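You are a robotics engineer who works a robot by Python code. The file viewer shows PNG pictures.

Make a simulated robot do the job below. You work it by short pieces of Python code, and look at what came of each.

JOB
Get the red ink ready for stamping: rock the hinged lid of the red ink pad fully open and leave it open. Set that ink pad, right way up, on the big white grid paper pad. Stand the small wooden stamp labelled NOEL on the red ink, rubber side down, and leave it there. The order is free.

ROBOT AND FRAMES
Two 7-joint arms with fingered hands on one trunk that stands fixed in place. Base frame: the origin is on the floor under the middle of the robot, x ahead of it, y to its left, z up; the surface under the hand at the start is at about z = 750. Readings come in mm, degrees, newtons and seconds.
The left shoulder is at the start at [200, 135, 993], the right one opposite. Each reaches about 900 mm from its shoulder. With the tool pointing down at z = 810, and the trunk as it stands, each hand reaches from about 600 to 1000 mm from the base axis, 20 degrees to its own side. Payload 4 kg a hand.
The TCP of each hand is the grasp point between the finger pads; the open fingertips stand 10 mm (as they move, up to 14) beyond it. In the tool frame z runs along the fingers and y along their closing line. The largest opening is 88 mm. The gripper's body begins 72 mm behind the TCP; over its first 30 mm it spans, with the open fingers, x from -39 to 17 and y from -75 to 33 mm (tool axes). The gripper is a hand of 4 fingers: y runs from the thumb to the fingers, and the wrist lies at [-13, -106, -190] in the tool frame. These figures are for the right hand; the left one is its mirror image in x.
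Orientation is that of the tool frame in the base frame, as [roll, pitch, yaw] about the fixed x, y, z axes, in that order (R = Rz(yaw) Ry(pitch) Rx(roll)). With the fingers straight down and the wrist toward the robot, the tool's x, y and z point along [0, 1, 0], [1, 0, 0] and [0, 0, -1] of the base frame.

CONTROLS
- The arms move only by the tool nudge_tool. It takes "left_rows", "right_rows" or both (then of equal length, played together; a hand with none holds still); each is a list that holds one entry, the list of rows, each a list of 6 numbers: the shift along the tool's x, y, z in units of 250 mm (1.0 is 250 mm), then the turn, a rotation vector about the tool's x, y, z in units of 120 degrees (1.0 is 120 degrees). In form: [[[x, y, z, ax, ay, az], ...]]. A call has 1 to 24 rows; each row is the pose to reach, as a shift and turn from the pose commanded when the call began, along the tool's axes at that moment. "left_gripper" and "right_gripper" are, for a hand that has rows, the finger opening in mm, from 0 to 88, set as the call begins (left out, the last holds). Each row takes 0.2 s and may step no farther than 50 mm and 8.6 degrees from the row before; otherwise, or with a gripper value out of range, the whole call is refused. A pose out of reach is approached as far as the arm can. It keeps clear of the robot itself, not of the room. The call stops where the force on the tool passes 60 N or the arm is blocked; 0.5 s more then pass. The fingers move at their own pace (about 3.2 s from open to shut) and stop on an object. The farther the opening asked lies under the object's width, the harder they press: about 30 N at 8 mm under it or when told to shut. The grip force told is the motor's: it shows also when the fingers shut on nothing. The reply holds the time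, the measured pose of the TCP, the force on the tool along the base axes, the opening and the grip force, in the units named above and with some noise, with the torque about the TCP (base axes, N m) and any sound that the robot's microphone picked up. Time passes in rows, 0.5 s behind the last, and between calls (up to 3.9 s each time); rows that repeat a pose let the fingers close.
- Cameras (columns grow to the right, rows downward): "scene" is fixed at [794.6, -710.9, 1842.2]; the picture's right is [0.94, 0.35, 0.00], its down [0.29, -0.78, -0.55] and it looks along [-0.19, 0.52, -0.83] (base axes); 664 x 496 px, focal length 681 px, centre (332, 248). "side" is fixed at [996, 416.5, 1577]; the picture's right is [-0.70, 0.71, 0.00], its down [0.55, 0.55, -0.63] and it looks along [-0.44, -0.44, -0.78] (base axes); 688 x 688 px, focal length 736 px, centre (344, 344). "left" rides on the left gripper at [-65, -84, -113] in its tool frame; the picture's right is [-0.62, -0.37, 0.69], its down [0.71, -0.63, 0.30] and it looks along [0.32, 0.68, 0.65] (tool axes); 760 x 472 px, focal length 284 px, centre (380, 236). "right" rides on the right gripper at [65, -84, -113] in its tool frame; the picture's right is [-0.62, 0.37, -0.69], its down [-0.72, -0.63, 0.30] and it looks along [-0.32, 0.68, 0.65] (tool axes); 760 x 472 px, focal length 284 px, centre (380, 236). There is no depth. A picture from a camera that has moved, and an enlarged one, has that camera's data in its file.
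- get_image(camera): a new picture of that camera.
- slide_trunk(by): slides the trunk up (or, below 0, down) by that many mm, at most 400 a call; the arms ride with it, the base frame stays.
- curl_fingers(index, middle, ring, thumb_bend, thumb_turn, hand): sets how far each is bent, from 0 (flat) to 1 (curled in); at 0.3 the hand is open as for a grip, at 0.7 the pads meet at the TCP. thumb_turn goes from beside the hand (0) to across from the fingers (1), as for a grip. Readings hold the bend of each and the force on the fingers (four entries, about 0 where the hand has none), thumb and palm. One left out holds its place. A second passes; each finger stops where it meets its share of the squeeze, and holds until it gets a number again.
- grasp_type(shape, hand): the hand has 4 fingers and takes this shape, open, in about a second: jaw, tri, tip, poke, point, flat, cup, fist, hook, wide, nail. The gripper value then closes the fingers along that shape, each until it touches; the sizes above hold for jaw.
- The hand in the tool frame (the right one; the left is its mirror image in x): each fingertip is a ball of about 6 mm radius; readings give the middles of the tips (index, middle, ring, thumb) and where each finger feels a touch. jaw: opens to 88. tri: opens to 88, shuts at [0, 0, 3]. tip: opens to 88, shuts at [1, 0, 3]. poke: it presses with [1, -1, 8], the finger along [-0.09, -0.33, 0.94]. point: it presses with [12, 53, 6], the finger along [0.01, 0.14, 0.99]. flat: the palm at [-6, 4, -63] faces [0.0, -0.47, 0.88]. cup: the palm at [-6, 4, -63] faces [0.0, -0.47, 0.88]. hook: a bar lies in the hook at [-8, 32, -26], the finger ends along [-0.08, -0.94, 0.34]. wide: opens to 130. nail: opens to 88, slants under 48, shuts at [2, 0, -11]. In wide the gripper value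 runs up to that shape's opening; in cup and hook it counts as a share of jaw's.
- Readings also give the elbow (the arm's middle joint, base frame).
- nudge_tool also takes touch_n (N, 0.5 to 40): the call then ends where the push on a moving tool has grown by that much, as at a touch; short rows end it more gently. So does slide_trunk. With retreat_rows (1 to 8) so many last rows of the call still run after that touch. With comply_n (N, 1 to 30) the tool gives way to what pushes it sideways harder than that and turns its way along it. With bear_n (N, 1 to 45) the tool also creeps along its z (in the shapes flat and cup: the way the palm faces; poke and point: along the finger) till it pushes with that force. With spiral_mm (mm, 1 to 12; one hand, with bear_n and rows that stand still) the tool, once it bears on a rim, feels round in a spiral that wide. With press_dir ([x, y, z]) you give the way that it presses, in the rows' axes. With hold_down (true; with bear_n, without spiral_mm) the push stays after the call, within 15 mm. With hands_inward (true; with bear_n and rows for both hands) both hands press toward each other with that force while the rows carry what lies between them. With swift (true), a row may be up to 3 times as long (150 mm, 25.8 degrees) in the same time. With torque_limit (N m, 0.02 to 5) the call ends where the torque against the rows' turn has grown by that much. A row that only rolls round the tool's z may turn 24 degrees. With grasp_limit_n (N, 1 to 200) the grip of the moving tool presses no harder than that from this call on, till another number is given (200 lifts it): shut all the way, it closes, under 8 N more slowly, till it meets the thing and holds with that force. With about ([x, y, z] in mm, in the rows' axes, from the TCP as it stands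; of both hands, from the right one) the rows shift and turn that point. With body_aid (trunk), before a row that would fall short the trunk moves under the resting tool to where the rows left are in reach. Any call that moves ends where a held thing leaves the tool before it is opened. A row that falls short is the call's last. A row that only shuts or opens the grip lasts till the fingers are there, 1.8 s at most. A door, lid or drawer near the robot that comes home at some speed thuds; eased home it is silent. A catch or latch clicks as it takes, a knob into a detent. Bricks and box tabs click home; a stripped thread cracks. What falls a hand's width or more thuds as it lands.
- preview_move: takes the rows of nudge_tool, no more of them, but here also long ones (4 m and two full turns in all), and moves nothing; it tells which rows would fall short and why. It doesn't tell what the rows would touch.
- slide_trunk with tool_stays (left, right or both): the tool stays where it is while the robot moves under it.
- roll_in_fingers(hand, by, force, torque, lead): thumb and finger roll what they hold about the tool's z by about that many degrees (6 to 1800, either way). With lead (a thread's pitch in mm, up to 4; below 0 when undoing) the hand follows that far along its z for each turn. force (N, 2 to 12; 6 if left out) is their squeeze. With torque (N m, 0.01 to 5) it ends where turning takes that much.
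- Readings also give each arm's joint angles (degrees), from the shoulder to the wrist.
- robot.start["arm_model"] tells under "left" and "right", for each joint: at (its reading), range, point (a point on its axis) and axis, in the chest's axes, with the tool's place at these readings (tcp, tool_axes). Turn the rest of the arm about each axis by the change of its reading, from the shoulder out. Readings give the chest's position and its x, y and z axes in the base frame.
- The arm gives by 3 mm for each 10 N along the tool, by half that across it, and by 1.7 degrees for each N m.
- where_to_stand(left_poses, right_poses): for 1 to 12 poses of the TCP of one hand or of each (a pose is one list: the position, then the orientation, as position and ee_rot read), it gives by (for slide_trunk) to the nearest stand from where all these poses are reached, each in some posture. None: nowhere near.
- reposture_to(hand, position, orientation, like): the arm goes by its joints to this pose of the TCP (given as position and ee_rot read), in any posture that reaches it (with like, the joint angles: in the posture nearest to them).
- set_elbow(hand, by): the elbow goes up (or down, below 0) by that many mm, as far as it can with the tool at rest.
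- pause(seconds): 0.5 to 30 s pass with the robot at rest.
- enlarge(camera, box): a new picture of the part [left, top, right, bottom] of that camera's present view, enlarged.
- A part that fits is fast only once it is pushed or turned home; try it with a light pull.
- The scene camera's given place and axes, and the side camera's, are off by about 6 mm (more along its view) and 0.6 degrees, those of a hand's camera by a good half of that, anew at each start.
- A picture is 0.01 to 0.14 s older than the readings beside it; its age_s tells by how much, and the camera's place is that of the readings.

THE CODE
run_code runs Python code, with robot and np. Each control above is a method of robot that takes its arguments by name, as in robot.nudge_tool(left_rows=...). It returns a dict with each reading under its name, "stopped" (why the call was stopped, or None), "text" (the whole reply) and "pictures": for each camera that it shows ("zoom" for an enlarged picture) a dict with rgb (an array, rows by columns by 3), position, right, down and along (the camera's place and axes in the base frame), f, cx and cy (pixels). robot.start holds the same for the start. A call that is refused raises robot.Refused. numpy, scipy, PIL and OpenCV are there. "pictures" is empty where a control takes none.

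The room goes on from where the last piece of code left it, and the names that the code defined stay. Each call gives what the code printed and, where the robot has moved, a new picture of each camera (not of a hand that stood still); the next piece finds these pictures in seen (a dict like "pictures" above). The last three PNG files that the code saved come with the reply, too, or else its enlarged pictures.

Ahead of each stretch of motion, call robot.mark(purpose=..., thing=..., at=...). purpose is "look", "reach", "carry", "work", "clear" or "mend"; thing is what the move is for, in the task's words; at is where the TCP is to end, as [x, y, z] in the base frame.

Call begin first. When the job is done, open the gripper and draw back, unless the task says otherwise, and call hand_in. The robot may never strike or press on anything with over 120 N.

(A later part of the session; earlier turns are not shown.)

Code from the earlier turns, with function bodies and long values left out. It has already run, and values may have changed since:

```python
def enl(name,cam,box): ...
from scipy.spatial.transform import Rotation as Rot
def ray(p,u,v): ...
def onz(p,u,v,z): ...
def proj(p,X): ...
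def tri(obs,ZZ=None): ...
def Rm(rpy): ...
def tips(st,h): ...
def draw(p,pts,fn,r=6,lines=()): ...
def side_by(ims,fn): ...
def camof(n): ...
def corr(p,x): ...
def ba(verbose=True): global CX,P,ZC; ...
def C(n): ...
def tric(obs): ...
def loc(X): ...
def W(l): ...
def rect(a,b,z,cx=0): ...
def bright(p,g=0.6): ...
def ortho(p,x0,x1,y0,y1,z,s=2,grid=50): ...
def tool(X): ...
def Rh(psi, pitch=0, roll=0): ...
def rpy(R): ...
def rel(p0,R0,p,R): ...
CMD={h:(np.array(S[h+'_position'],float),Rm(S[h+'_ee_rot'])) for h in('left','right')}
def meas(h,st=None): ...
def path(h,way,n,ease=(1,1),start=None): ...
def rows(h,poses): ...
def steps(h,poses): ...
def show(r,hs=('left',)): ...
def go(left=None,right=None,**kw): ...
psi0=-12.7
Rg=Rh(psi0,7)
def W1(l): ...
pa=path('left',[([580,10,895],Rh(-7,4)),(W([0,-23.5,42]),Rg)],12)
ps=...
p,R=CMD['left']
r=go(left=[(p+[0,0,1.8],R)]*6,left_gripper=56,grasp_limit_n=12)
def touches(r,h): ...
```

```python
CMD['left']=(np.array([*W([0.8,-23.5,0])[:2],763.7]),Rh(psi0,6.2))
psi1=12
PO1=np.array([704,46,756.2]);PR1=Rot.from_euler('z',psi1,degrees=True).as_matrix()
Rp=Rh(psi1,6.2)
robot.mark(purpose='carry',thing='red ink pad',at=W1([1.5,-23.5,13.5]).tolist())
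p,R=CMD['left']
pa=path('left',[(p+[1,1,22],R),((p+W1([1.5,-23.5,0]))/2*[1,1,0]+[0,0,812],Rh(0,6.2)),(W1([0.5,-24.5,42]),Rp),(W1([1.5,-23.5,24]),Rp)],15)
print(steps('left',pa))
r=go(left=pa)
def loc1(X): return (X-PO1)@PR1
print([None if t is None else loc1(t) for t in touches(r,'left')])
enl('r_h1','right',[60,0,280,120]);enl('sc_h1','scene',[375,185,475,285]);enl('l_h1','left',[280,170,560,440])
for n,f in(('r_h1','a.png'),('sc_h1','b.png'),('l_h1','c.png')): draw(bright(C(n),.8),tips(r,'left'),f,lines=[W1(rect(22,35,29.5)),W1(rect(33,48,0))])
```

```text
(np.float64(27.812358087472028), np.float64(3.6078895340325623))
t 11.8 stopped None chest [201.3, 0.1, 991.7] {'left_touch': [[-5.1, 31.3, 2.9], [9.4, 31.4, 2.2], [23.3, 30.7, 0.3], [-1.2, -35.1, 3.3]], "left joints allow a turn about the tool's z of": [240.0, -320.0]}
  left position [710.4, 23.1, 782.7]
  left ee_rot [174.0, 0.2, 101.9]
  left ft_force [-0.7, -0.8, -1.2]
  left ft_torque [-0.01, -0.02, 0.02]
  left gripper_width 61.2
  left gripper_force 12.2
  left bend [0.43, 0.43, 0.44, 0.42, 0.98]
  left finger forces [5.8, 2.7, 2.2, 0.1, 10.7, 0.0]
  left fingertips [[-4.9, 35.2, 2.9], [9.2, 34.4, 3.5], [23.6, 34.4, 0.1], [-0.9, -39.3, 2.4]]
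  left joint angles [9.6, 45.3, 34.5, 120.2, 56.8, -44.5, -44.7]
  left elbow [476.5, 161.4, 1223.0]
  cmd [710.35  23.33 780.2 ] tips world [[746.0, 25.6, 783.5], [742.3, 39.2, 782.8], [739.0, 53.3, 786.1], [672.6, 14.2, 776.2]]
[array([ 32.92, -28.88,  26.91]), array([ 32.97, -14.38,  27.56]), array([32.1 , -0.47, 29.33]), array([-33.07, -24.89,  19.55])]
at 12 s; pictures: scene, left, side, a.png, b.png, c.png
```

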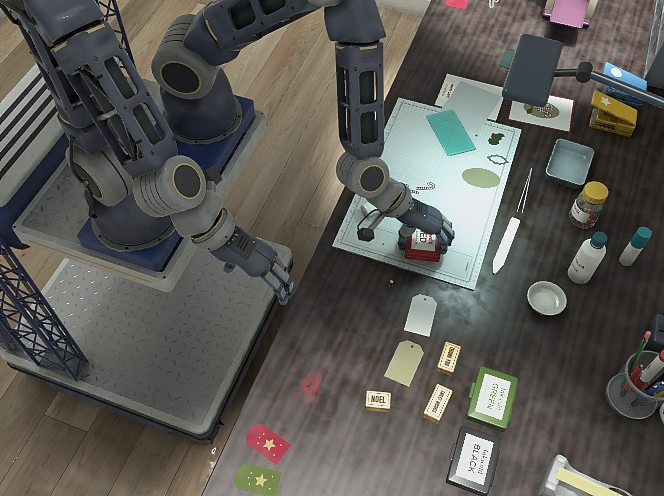

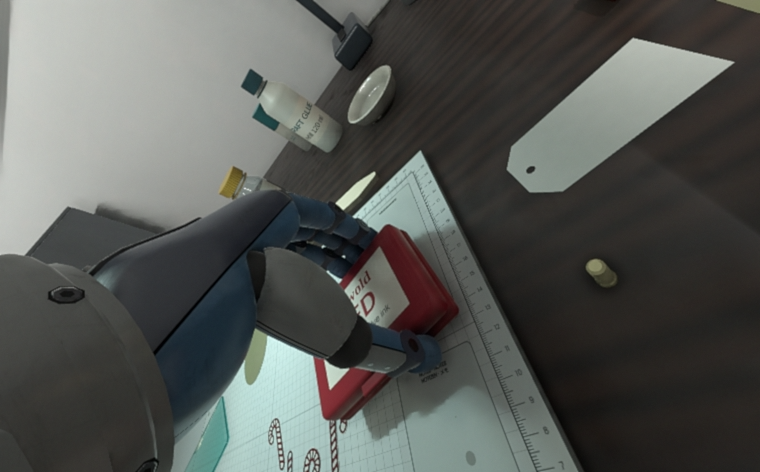

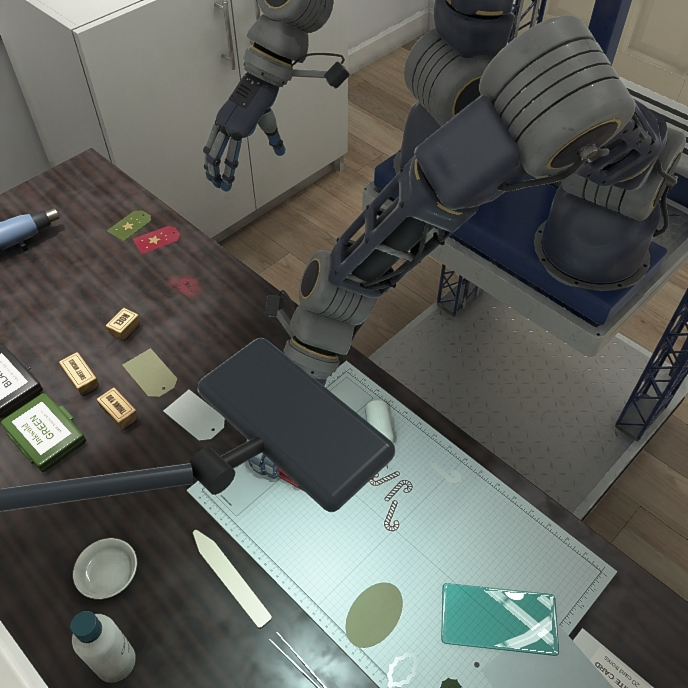

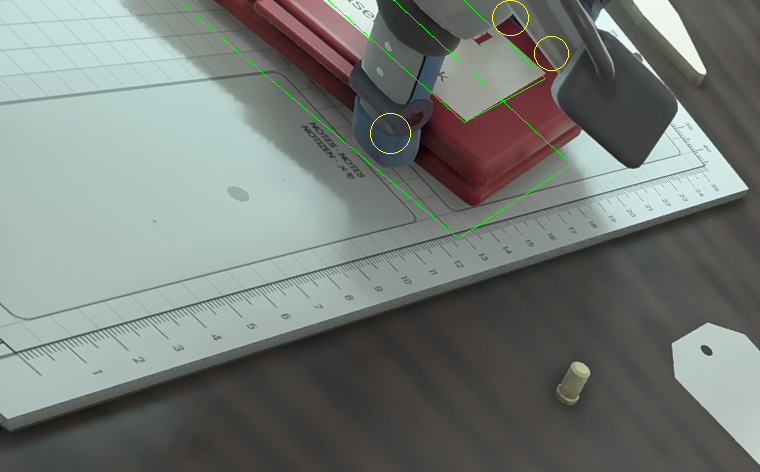

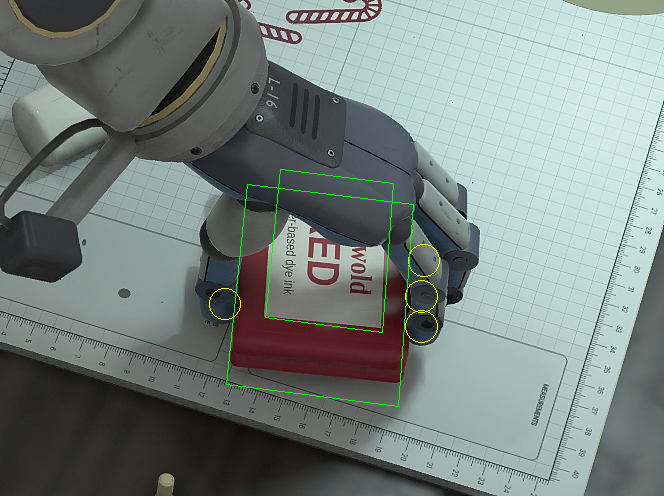

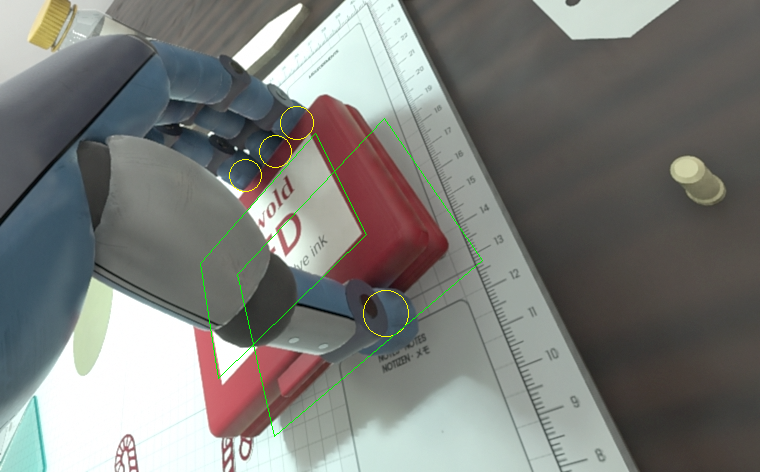

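```python
def still(h,n=6):
    a=[robot.get_image(camera='side') for i in range(n)]
    return a
a=robot.get_image(camera='side');print([k for k in a.keys()]);print(a['text'][:300])
ps=[(W1([1.5,-23.5,z]),Rp) for z in(20,17,15,13.5,12,10.5)]
r=go(left=ps,touch_n=2)
print([None if t is None else loc1(t) for t in touches(r,'left')]);print(loc1(tips(r,'left')))
```

```text
['stopped', 'text', 'taken', 'pictures']
taken
t 13.8 stopped stopped in row 6 (left hand): the force on the tool changed by as much as was asked; the commanded pose now lies on the row's line, as far along as the tool got chest [201.2, 0.1, 991.6] {'left_touch': [[-5.4, 32.5, 2.2], [9.2, 31.7, 2.7], [23.5, 31.3, -0.3], [-0.6, -35.3, 2.9]], "left joints allow a turn about the tool's z of": [240.0, -320.0], 'stopped in row 6 (left hand)': "the force on the tool changed by as much as was asked; the commanded pose now lies on the row's line, as far along as the tool got"}
  left position [710.1, 21.6, 768.4]
  left ee_rot [174.0, 0.1, 101.9]
  left ft_force [0.0, 1.0, 0.3]
  left ft_torque [0.0, 0.01, -0.01]
  left gripper_width 61.4
  left gripper_force 11.9
  left bend [0.43, 0.43, 0.44, 0.42, 0.98]
  left finger forces [5.9, 2.7, 2.1, 0.0, 11.1, 0.0]
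  left fingertips [[-3.6, 35.1, 2.7], [9.2, 34.4, 3.5], [23.6, 34.4, 0.1], [-0.9, -39.3, 2.4]]
  left joint angles [9.2, 47.1, 33.9, 120.0, 54.9, -45.4, -43.2]
  left elbow [486.6, 160.3, 1215.7]
  cmd [710.1  21.6 768.4] tips world [[745.3, 25.3, 769.4], [742.0, 37.7, 768.5], [738.7, 51.8, 771.9], [672.3, 12.7, 761.9]]
[array([ 33.44, -30.59,  13.42]), array([ 32.72, -15.99,  12.81]), array([32.03, -1.68, 15.73]), array([-33.91, -25.69,   5.63])]
[[ 36.08 -28.79  13.19]
 [ 35.49 -16.    12.3 ]
 [ 35.16  -1.59  15.66]
 [-37.94 -25.98   5.71]]
at 14 s; pictures: scene, left, side
```

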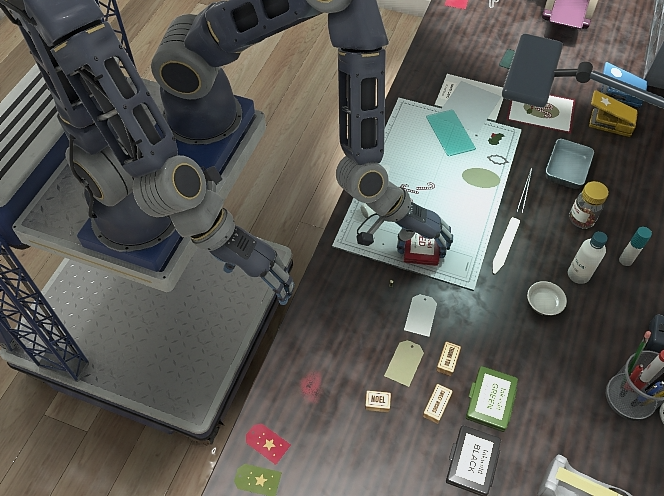

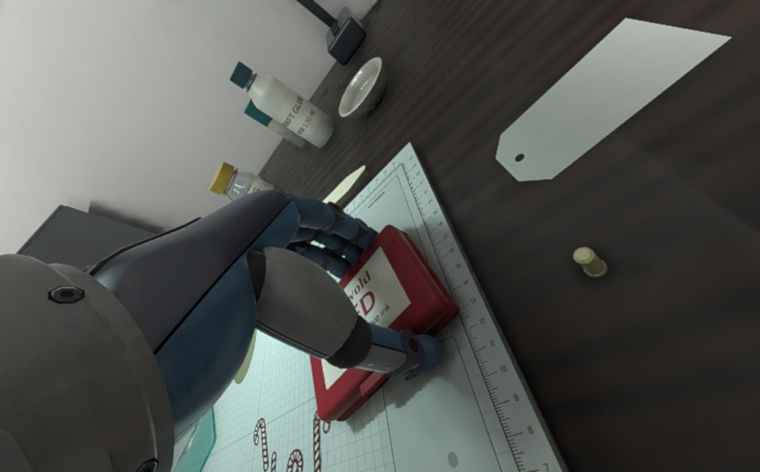

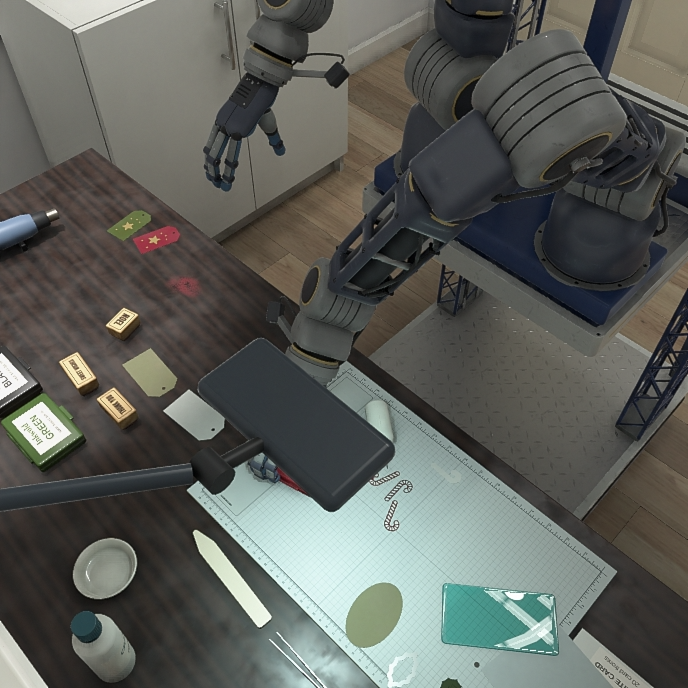

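```python
CMD['left']=(W1([1.5,-23.5,12.0]),Rp)
robot.mark(purpose='clear',thing='red ink pad',at=W1([-8,-18,34]).tolist())
p,R=CMD['left']
hold=[(p,R),(p,R),(p+[0,0,0.5],R)]
pa=hold+path('left',[(W1([0,-23.5,22]),Rh(psi1,11)),(W1([-8,-18,34]),Rh(psi1,20))],5,ease=(1,0),start=hold[-1])
r=go(left=pa,left_gripper=78)
robot.mark(purpose='reach',thing='hinged lid of the red ink pad',at=W1([-28,0,22]).tolist())
Ro=Rh(psi1,40)
pa=path('left',[(W1([-28,-7,38]),Rh(psi1,33)),(W1([-39,-1,34]),Ro),(W1([-39,0,27]),Ro)],14,ease=(0,1))
r=go(left=pa,left_gripper=26)
print(loc1(tips(r,'left')))
def views(r,lines=None,boxes=None):
    boxes=boxes or {'right':[100,0,280,100],'scene':[385,200,485,285],'left':[260,160,520,400]}
    lines=lines if lines is not None else [W1(rect(22,35,19))]
    for (cam,b),f in zip(boxes.items(),('a.png','b.png','c.png')):
        n={'right':'r_v','scene':'sc_v','left':'l_v','side':'si_v'}[cam]
        enl(n,cam,b);draw(bright(C(n),.8),tips(r,'left'),f,lines=lines)
views(r)
```

```text
t 16.4 stopped None chest [201.2, 0.1, 991.7] {"left joints allow a turn about the tool's z of": [270.0, -310.0]}
  left position [699.5, 26.0, 791.3]
  left ee_rot [160.1, -0.1, 102.2]
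  left ft_force [-0.1, 0.2, 0.0]
  left ft_torque [0.01, -0.01, 0.01]
  left gripper_width 77.5
  left gripper_force 0.0
  left bend [0.34, 0.35, 0.34, 0.35, 0.98]
  left finger forces [0.0, 0.1, 0.0, 0.1, 0.0, 0.1]
  left fingertips [[-5.9, 44.4, 2.8], [9.7, 45.2, 2.5], [23.0, 45.5, -0.1], [0.0, -45.6, 1.8]]
  left joint angles [7.3, 46.8, 33.9, 128.4, 42.2, -63.2, -29.2]
  left elbow [485.5, 149.5, 1214.4]
  cmd [699.92  26.73 790.2 ] tips world [[742.5, 29.2, 803.8], [739.8, 44.6, 804.4], [736.4, 57.5, 806.9], [658.2, 17.1, 774.1]]
t 19.6 stopped None chest [201.2, 0.1, 992.1] {"left joints allow a turn about the tool's z of": [220.0, -280.0]}
  left position [665.8, 37.2, 784.4]
  left ee_rot [139.8, 0.0, 101.6]
  left ft_force [0.7, 0.1, 0.2]
  left ft_torque [0.01, 0.0, 0.04]
  left gripper_width 25.1
  left gripper_force 0.1
  left bend [0.59, 0.58, 0.58, 0.59, 1.0]
  left finger forces [0.0, 0.0, 0.1, 0.0, 0.0, 0.0]
  left fingertips [[-4.8, 17.7, 3.2], [9.4, 18.6, 2.5], [22.7, 18.7, -0.2], [-0.5, -19.9, 3.1]]
  left joint angles [0.5, 57.7, 27.3, 137.1, 29.5, -98.2, -14.6]
  left elbow [521.6, 119.7, 1156.2]
  cmd [665.85  37.89 783.2 ] tips world [[682.0, 35.6, 793.4], [679.4, 49.6, 794.5], [675.1, 62.3, 796.6], [653.0, 34.1, 769.2]]
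[[-23.64  -5.57  37.18]
 [-23.31   8.62  38.3 ]
 [-24.88  21.94  40.42]
 [-52.4   -1.07  12.99]]
at 20 s; pictures: scene, left, side, a.png, b.png, c.png
```

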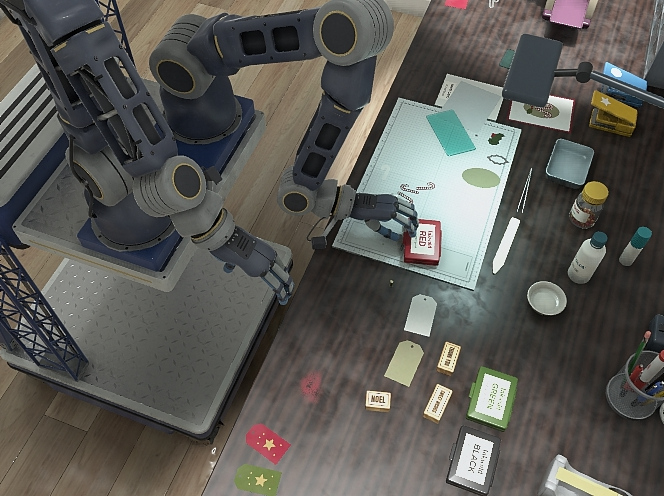

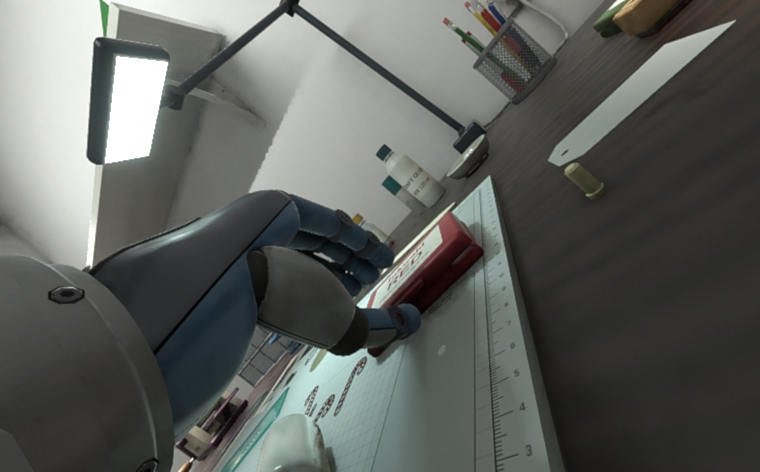

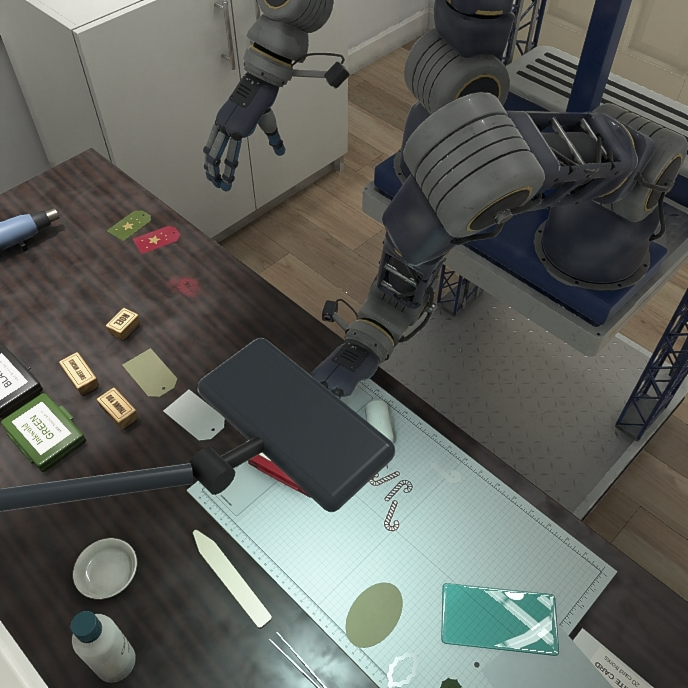

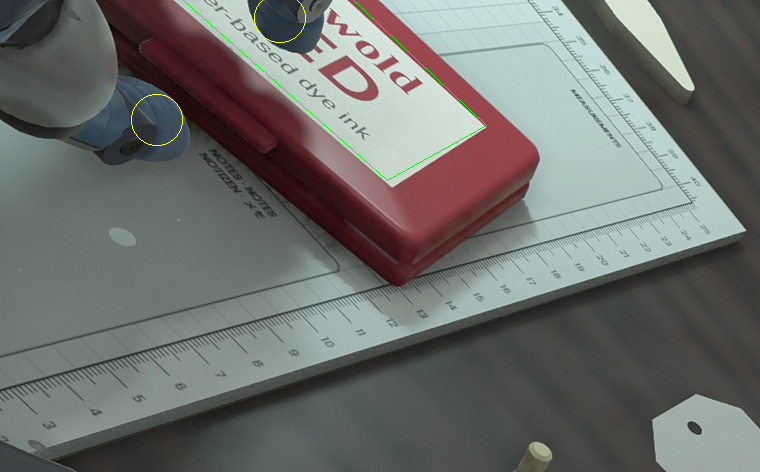

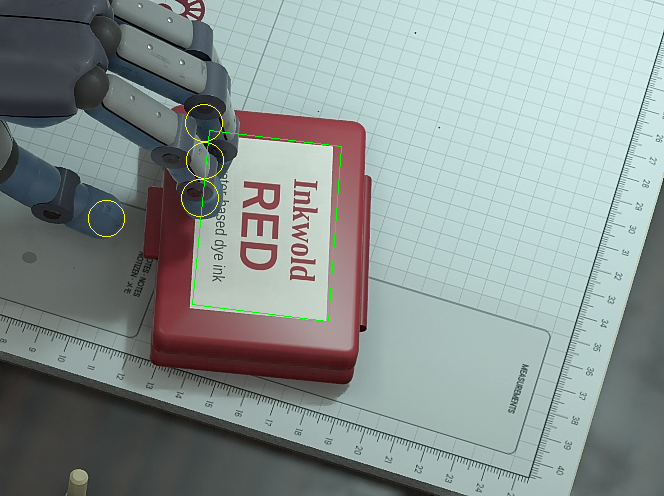

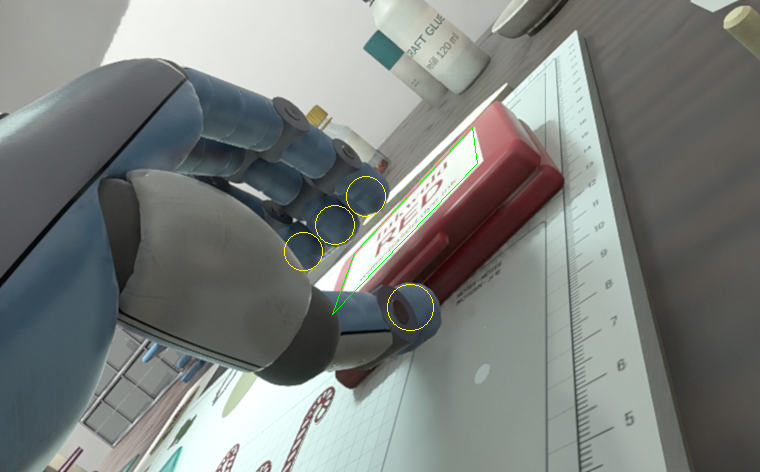

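```python
c=C('sc_v');FR,BR,BL=[onz(c,*uv,775.3) for uv in((190,309),(326,321),(334,146))]
print(FR,BR,BL,np.linalg.norm(BR-FR),np.linalg.norm(BL-BR))
print([onz(C('r_v'),*uv,775.3) for uv in((392,187),(486,127))])
cen=(FR+BL)/2;d=BL-BR;psi1=np.degrees(np.arctan2(-d[0],d[1]));print(cen,psi1,np.degrees(np.arctan2(*(BR-FR)[[1,0]])))
PO1=np.array([cen[0],cen[1],756.2]);PR1=Rot.from_euler('z',psi1,degrees=True).as_matrix()
print(loc1(tips(r,'left')))
TH=np.array([-0.3,-19.6,3.1])
def thumb_at(l,pitch): 
    R=Rh(psi1,pitch);return (W1(l)-R@TH,R)
H=np.array([34.0,0,9.7])
def arc(phi,rad=73.0,off=-2.5):
    a=np.radians(phi);return H+np.array([-rad*np.cos(a)+off*np.sin(a),0,rad*np.sin(a)+off*np.cos(a)])
test=[thumb_at([-40,0,6.5],40)]+[thumb_at(arc(f),40-15*max(0,f-60)/120) for f in range(10,181,10)]
print(robot.preview_move(left_rows=rows('left',test))['text'])
enl('l_v','left',[370,205,500,350])
Ls=[W1([[-33,48,z],[-33,-48,z],[33,-48,z]]) for z in(0,10,19)]+[W1([[-33,14,z],[-38,14,z],[-38,-14,z],[-33,-14,z]]) for z in (14,)]
draw(bright(C('l_v'),.6),tips(r,'left'),'a.png',lines=Ls);draw(bright(C('l_v'),.6),[],'b.png')
```

```text
[689.67   5.22 775.3 ] [732.08  16.09 775.3 ] [715.76  84.21 775.3 ] 43.77821530877781 70.04752647718833
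[array([689.38,   5.5 , 775.3 ]), array([732.08,  15.86, 775.3 ])]
[702.71  44.71 775.3 ] 13.471353948937477 14.38417175161963
[[-22.23  -4.01  37.18]
 [-21.53  10.17  38.3 ]
 [-22.76  23.52  40.42]
 [-50.86   1.22  12.99]]
every row is in reach
left fingertips at the last pose, as now bent (base frame): [[841.0, 72.0, 785.0], [839.0, 86.0, 786.0], [834.0, 99.0, 788.0], [806.0, 69.0, 769.0]]
at 20 s; pictures: scene, side, a.png, b.png
```

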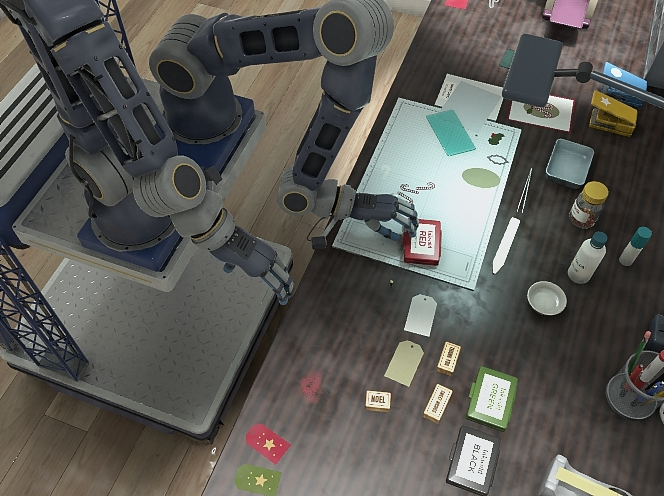

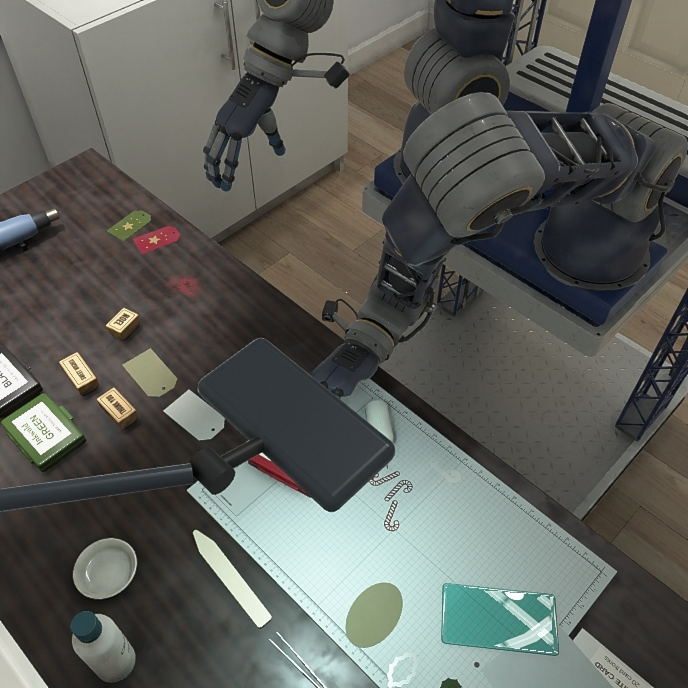

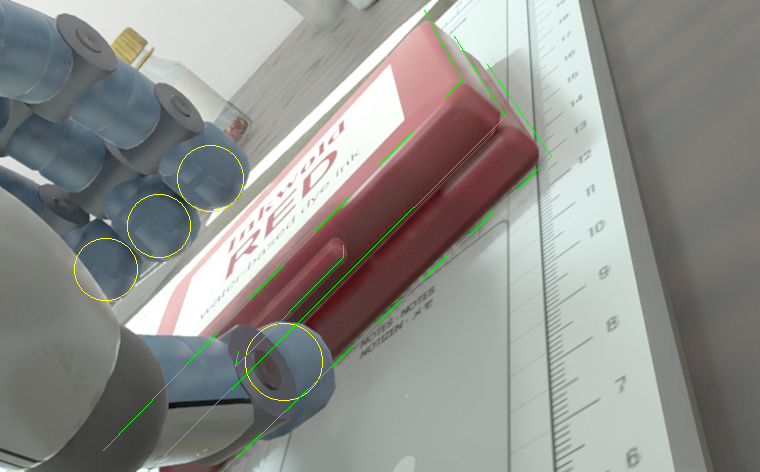

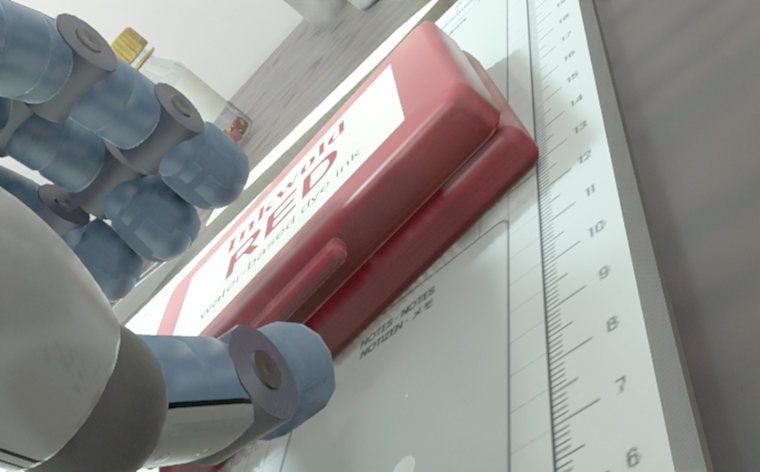

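```python
psi1=13.8;PR1=Rot.from_euler('z',psi1,degrees=True).as_matrix()
CMD['left']=(CMD['left'][0]+[-0.2,-0.7,1.0],CMD['left'][1])
robot.mark(purpose='work',thing='hinged lid of the red ink pad',at=thumb_at(arc(20),40)[0].tolist())
pa=[thumb_at(l,40) for l in([-49,0,9.5],[-46,0,7],[-42.5,0,6.6],[-39.8,0,6.6],[-39,0,7])]+[thumb_at(arc(f),40) for f in(1.5,4,7,11,15,18,20)]
r=go(left=pa)
print(loc1(tips(r,'left')),arc(20));print([None if t is None else loc1(t) for t in touches(r,'left')])
def lidpts(pts,phi):
    return (np.asarray(pts,float)-H)@Rot.from_euler('y',phi,degrees=True).as_matrix().T+H
def model(phi): return [W1(rect(33,48,0)),W1(lidpts(rect(22,35,19),phi))]
views(r,model(20))
```

```text
t 22.4 stopped None chest [201.2, 0.1, 992.1] {"left joints allow a turn about the tool's z of": [120.0, -280.0]}
  left position [680.5, 38.9, 803.0]
  left ee_rot [139.9, -0.1, 103.7]
  left ft_force [-0.7, -0.9, -0.1]
  left ft_torque [-0.01, -0.03, -0.03]
  left gripper_width 26.0
  left gripper_force 0.0
  left bend [0.59, 0.58, 0.58, 0.58, 1.0]
  left finger forces [0.0, 0.0, 0.1, 0.0, 0.0, 0.0]
  left fingertips [[-4.8, 17.7, 3.2], [9.4, 18.6, 2.5], [22.7, 18.7, -0.2], [-0.5, -19.9, 3.1]]
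  left joint angles [1.2, 54.0, 28.6, 135.6, 32.7, -94.2, -16.3]
  left elbow [512.0, 122.4, 1178.7]
  cmd [680.86  39.65 803.49] tips world [[696.8, 37.9, 811.9], [693.7, 51.8, 813.1], [688.9, 64.3, 815.2], [667.8, 35.3, 787.8]]
[[ -7.37  -5.19  55.74]
 [ -7.1    9.01  56.88]
 [ -8.74  22.31  59.04]
 [-36.19  -0.8   31.61]] [-35.45   0.    32.32]
[None, None, None, None]
at 22 s; pictures: scene, left, side, a.png, b.png, c.png
```

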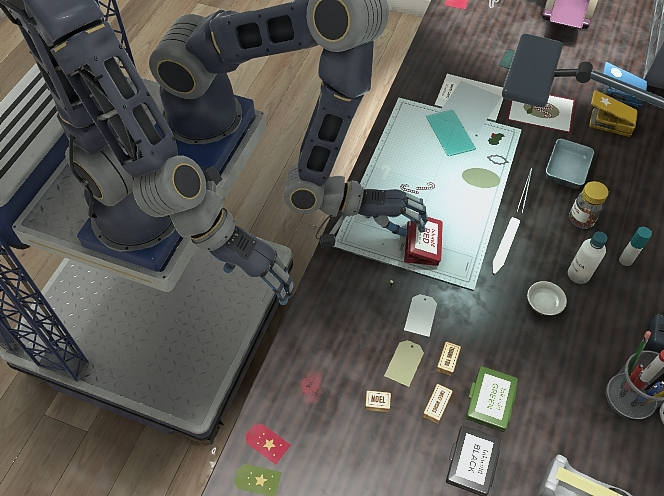

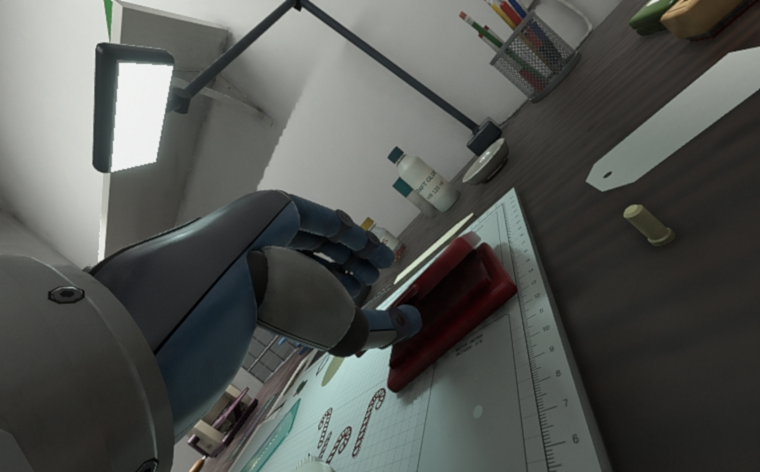

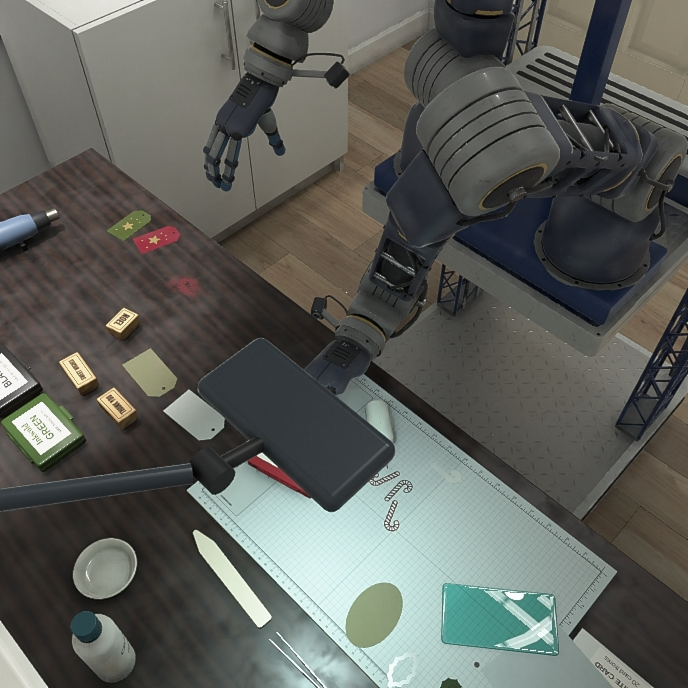

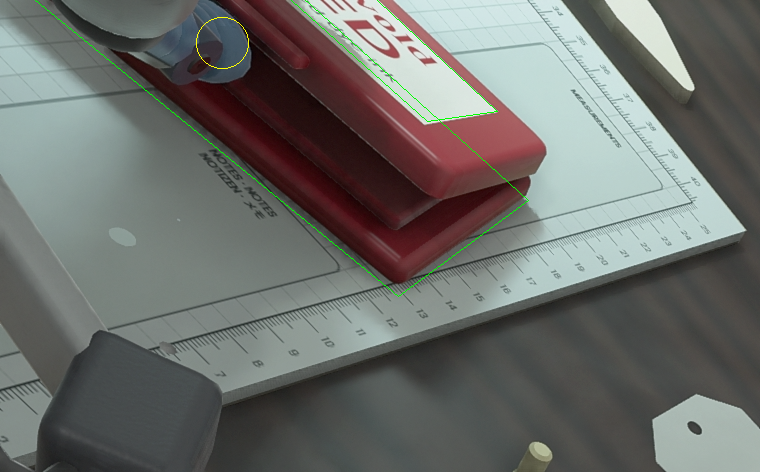

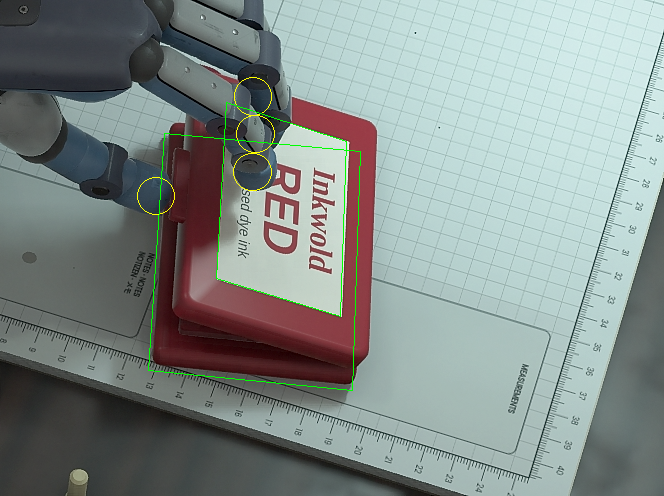

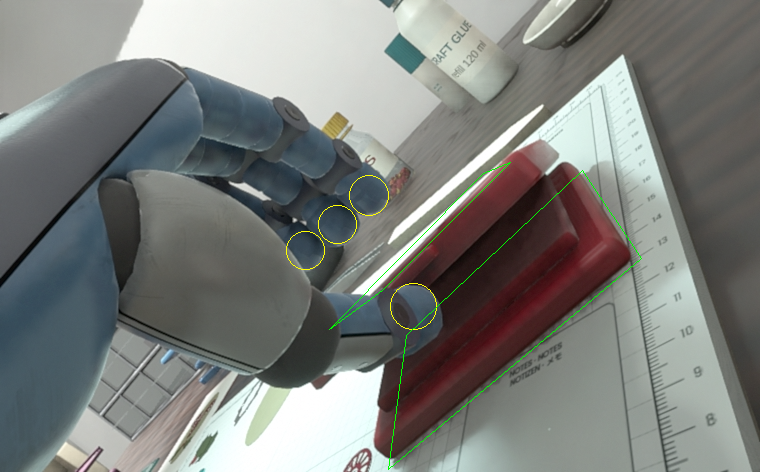

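```python
def pit(f): return 40-12*max(0,f-40)/140
robot.mark(purpose='work',thing='hinged lid of the red ink pad',at=thumb_at(arc(103,72.3),pit(103))[0].tolist())
pa=[thumb_at(arc(f,73-0.7*min(1,(f-20)/40)),pit(f)) for f in(23,28,35,43,51,59,67,75,83,90,96,100,103)]
r=go(left=pa)
print(loc1(tips(r,'left')),arc(103,72.3));print([None if t is None else loc1(t) for t in touches(r,'left')])
views(r,model(103),{'right':[110,0,290,100],'scene':[385,180,490,285],'left':[290,190,560,470]})
```

```text
t 25.3 stopped None chest [201.2, 0.1, 991.8] {"left joints allow a turn about the tool's z of": [270.0, -300.0]}
  left position [763.0, 59.8, 848.6]
  left ee_rot [145.4, -0.2, 103.8]
  left ft_force [-0.5, -0.5, 0.3]
  left ft_torque [0.02, 0.02, -0.05]
  left gripper_width 26.4
  left gripper_force 0.0
  left bend [0.59, 0.58, 0.58, 0.58, 1.0]
  left finger forces [0.0, 0.0, 0.1, 0.0, 0.1, 0.0]
  left fingertips [[-4.8, 17.7, 3.2], [9.4, 18.6, 2.5], [22.7, 18.7, -0.2], [-0.8, -20.6, 2.4]]
  left joint angles [8.3, 44.8, 30.0, 123.6, 34.3, -68.8, -27.4]
  left elbow [474.6, 158.5, 1224.9]
  cmd [763.05  59.84 850.59] tips world [[780.1, 59.0, 856.0], [777.0, 72.9, 857.1], [772.4, 85.5, 859.5], [748.0, 55.3, 834.9]]
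[[ 78.53  -4.56  99.8 ]
 [ 78.87   9.64 100.94]
 [ 77.42  22.93 103.26]
 [ 46.55  -0.48  78.72]] [47.83  0.   80.71]
[None, None, None, None]
at 25 s; pictures: scene, left, side, a.png, b.png, c.png
```

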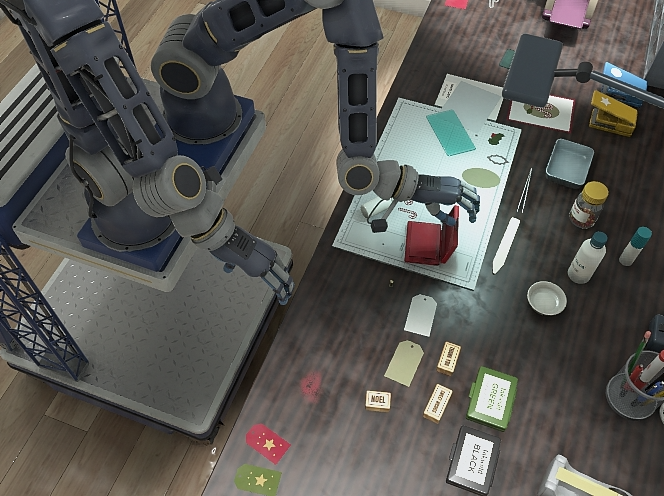

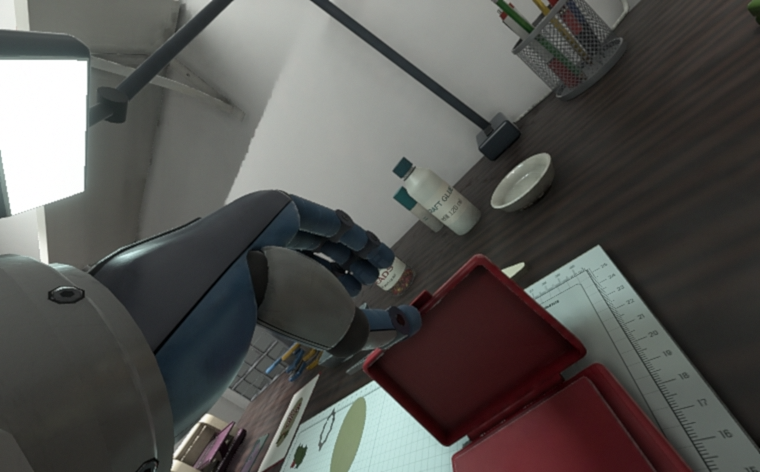

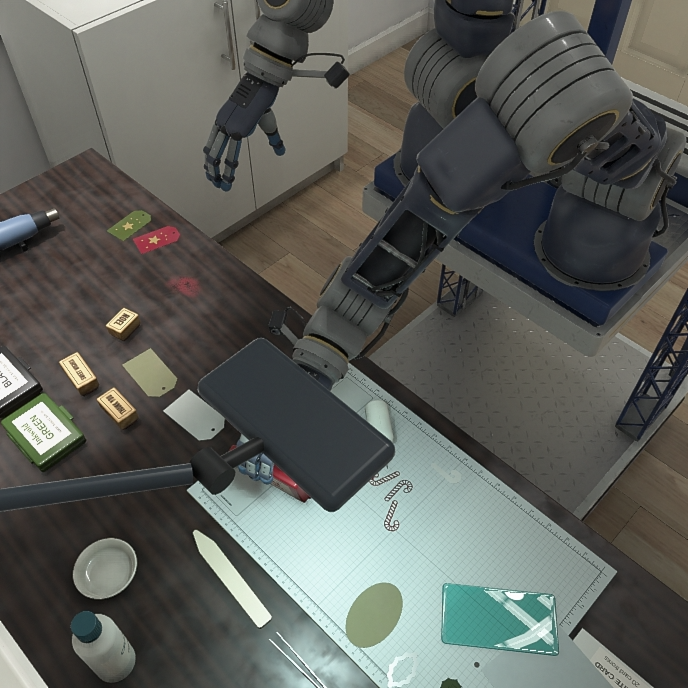

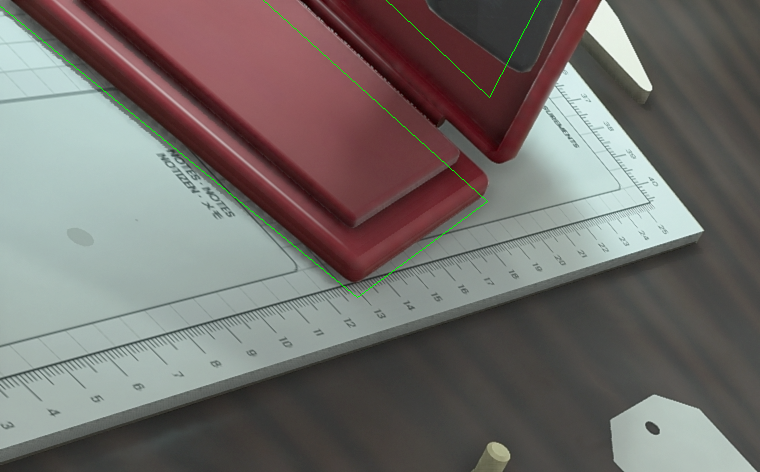

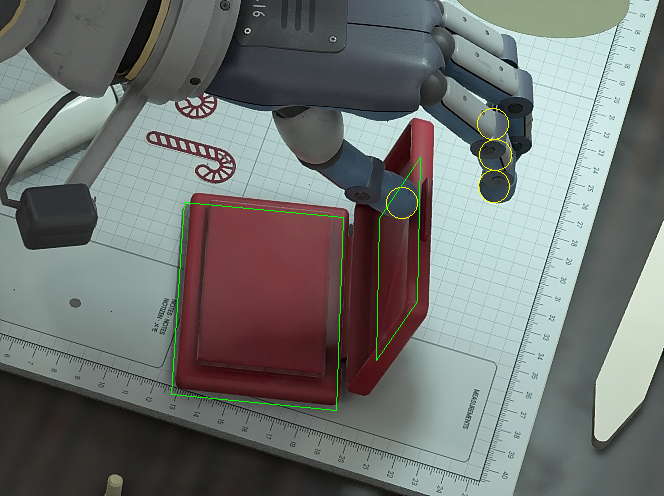

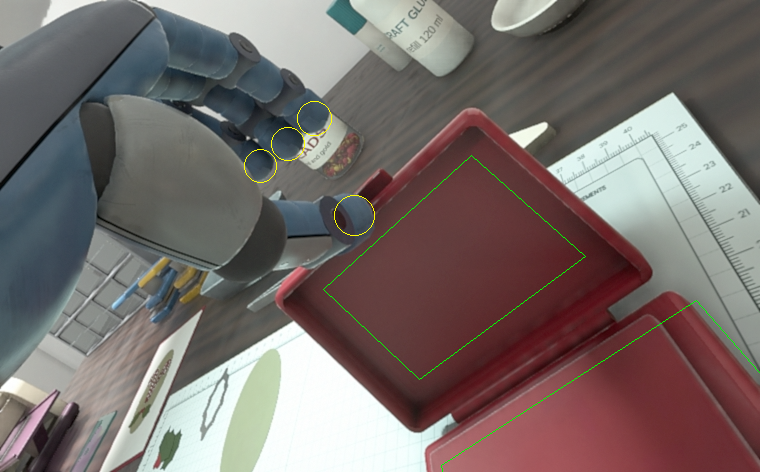

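```python
for k,o in {'feltFR':{'r_v':(355,212),'sc_v':(199,359)},'feltBR':{'r_v':(458,150),'sc_v':(324,369),'l_v':(646,313)},'lidFRrim':{'sc_v':(408,316),'l_v':(471,108)},'lidFLrim':{'sc_v':(415,118),'l_v':(276,300)},'lidBRrim':{'sc_v':(349,390),'l_v':(652,273),'r_v':(497,161)}}.items():
    X,e=tric(o);l=loc1(X);print(k,l,e,np.degrees(np.arctan2(l[2]-H[2],H[0]-l[0])),np.hypot(l[2]-H[2],H[0]-l[0]))
enl('r_w','right',[165,0,255,70]);enl('sc_w','scene',[398,200,468,272]);enl('l_w','left',[500,290,700,472])
for n,f in(('r_w','a.png'),('sc_w','b.png'),('l_w','c.png')): draw(bright(C(n),.7),[],f,lines=[W1(rect(26,39,14))])
```

```text
feltFR [-23.72 -38.56  14.4 ] [0.6, 0.6] 4.650149573977061 57.914954085602275
feltBR [ 25.9  -38.45  13.78] [0.7, 0.5, 0.4] 26.73884441808068 9.074415708559266
lidFRrim [ 50.9  -48.22  74.42] [1.9, 1.9] 104.63217355646229 66.89203901236179
lidFLrim [51.7  46.17 73.54] [0.3, 0.3] 105.49175773314008 66.24947427378565
lidBRrim [ 36.31 -45.42  11.58] [0.2, 0.2, 0.2] 140.88308941871853 2.9788863784034487
at 25 s; pictures: a.png, b.png, c.png
```

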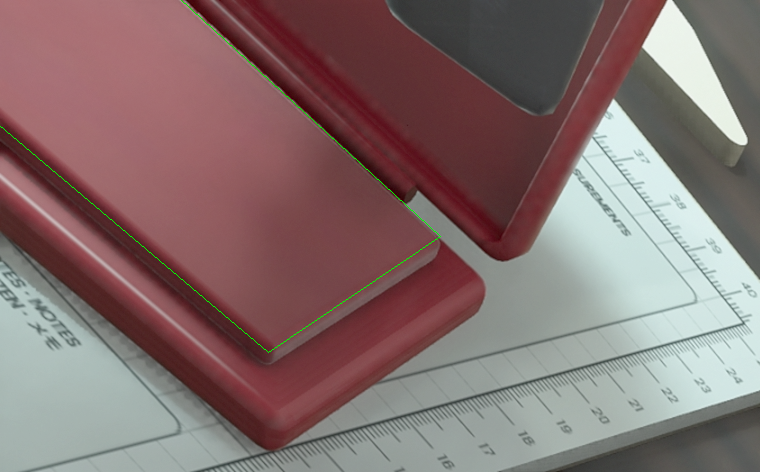

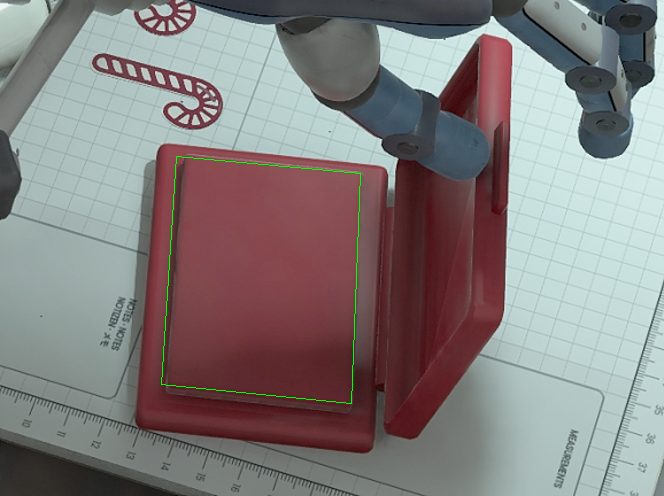

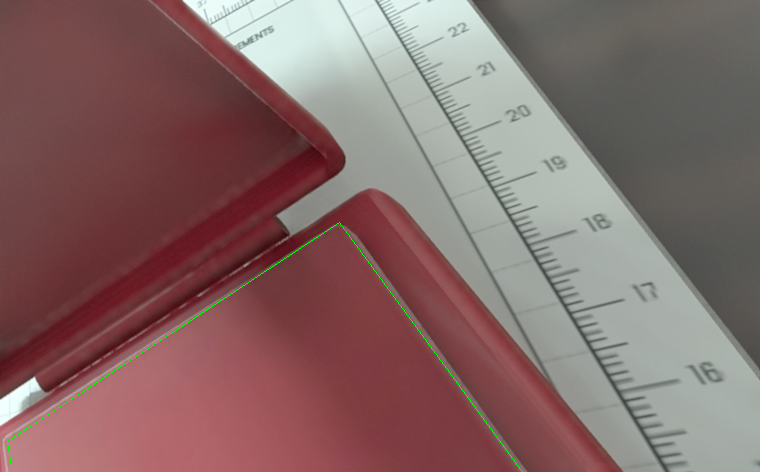

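```python
robot.mark(purpose='work',thing='hinged lid of the red ink pad',at=thumb_at(arc(132,72.5),pit(132))[0].tolist())
pa=[thumb_at(arc(f,72.5),pit(f)) for f in(106,111,117,123,128,132)]
r=go(left=pa)
print(loc1(tips(r,'left')),arc(132,72.5));print([None if t is None else loc1(t) for t in touches(r,'left')])
def model(phi): return [W1(rect(33,48,0)),W1(rect(26,39,14)),W1(lidpts(rect(33,48,10),phi))]
views(r,model(134),{'right':[150,0,300,80],'scene':[390,185,490,285],'left':[330,210,620,472]})
```

```text
t 26.9 stopped None chest [201.3, 0.1, 991.3] {"left joints allow a turn about the tool's z of": [250.0, -310.0]}
  left position [795.4, 67.9, 833.9]
  left ee_rot [148.0, 0.0, 103.9]
  left ft_force [0.6, 0.2, 0.1]
  left ft_torque [0.0, 0.0, 0.02]
  left gripper_width 26.4
  left gripper_force 0.0
  left bend [0.59, 0.58, 0.58, 0.58, 1.0]
  left finger forces [0.1, 0.0, 0.1, 0.1, 0.1, 0.0]
  left fingertips [[-4.8, 17.7, 3.2], [9.4, 18.6, 2.5], [22.7, 18.7, -0.2], [-0.8, -20.6, 2.4]]
  left joint angles [9.9, 47.8, 29.6, 116.8, 34.0, -62.6, -30.8]
  left elbow [486.7, 166.3, 1209.4]
  cmd [795.49  67.81 834.5 ] tips world [[812.8, 67.3, 840.6], [809.7, 81.1, 841.6], [805.2, 93.7, 844.0], [779.9, 63.2, 820.9]]
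[[112.26  -4.36  84.37]
 [112.62   9.84  85.44]
 [111.25  23.14  87.78]
 [ 79.35  -0.42  64.75]] [80.65  0.   65.25]
[None, None, None, None]
at 27 s; pictures: scene, left, side, a.png, b.png, c.png
```

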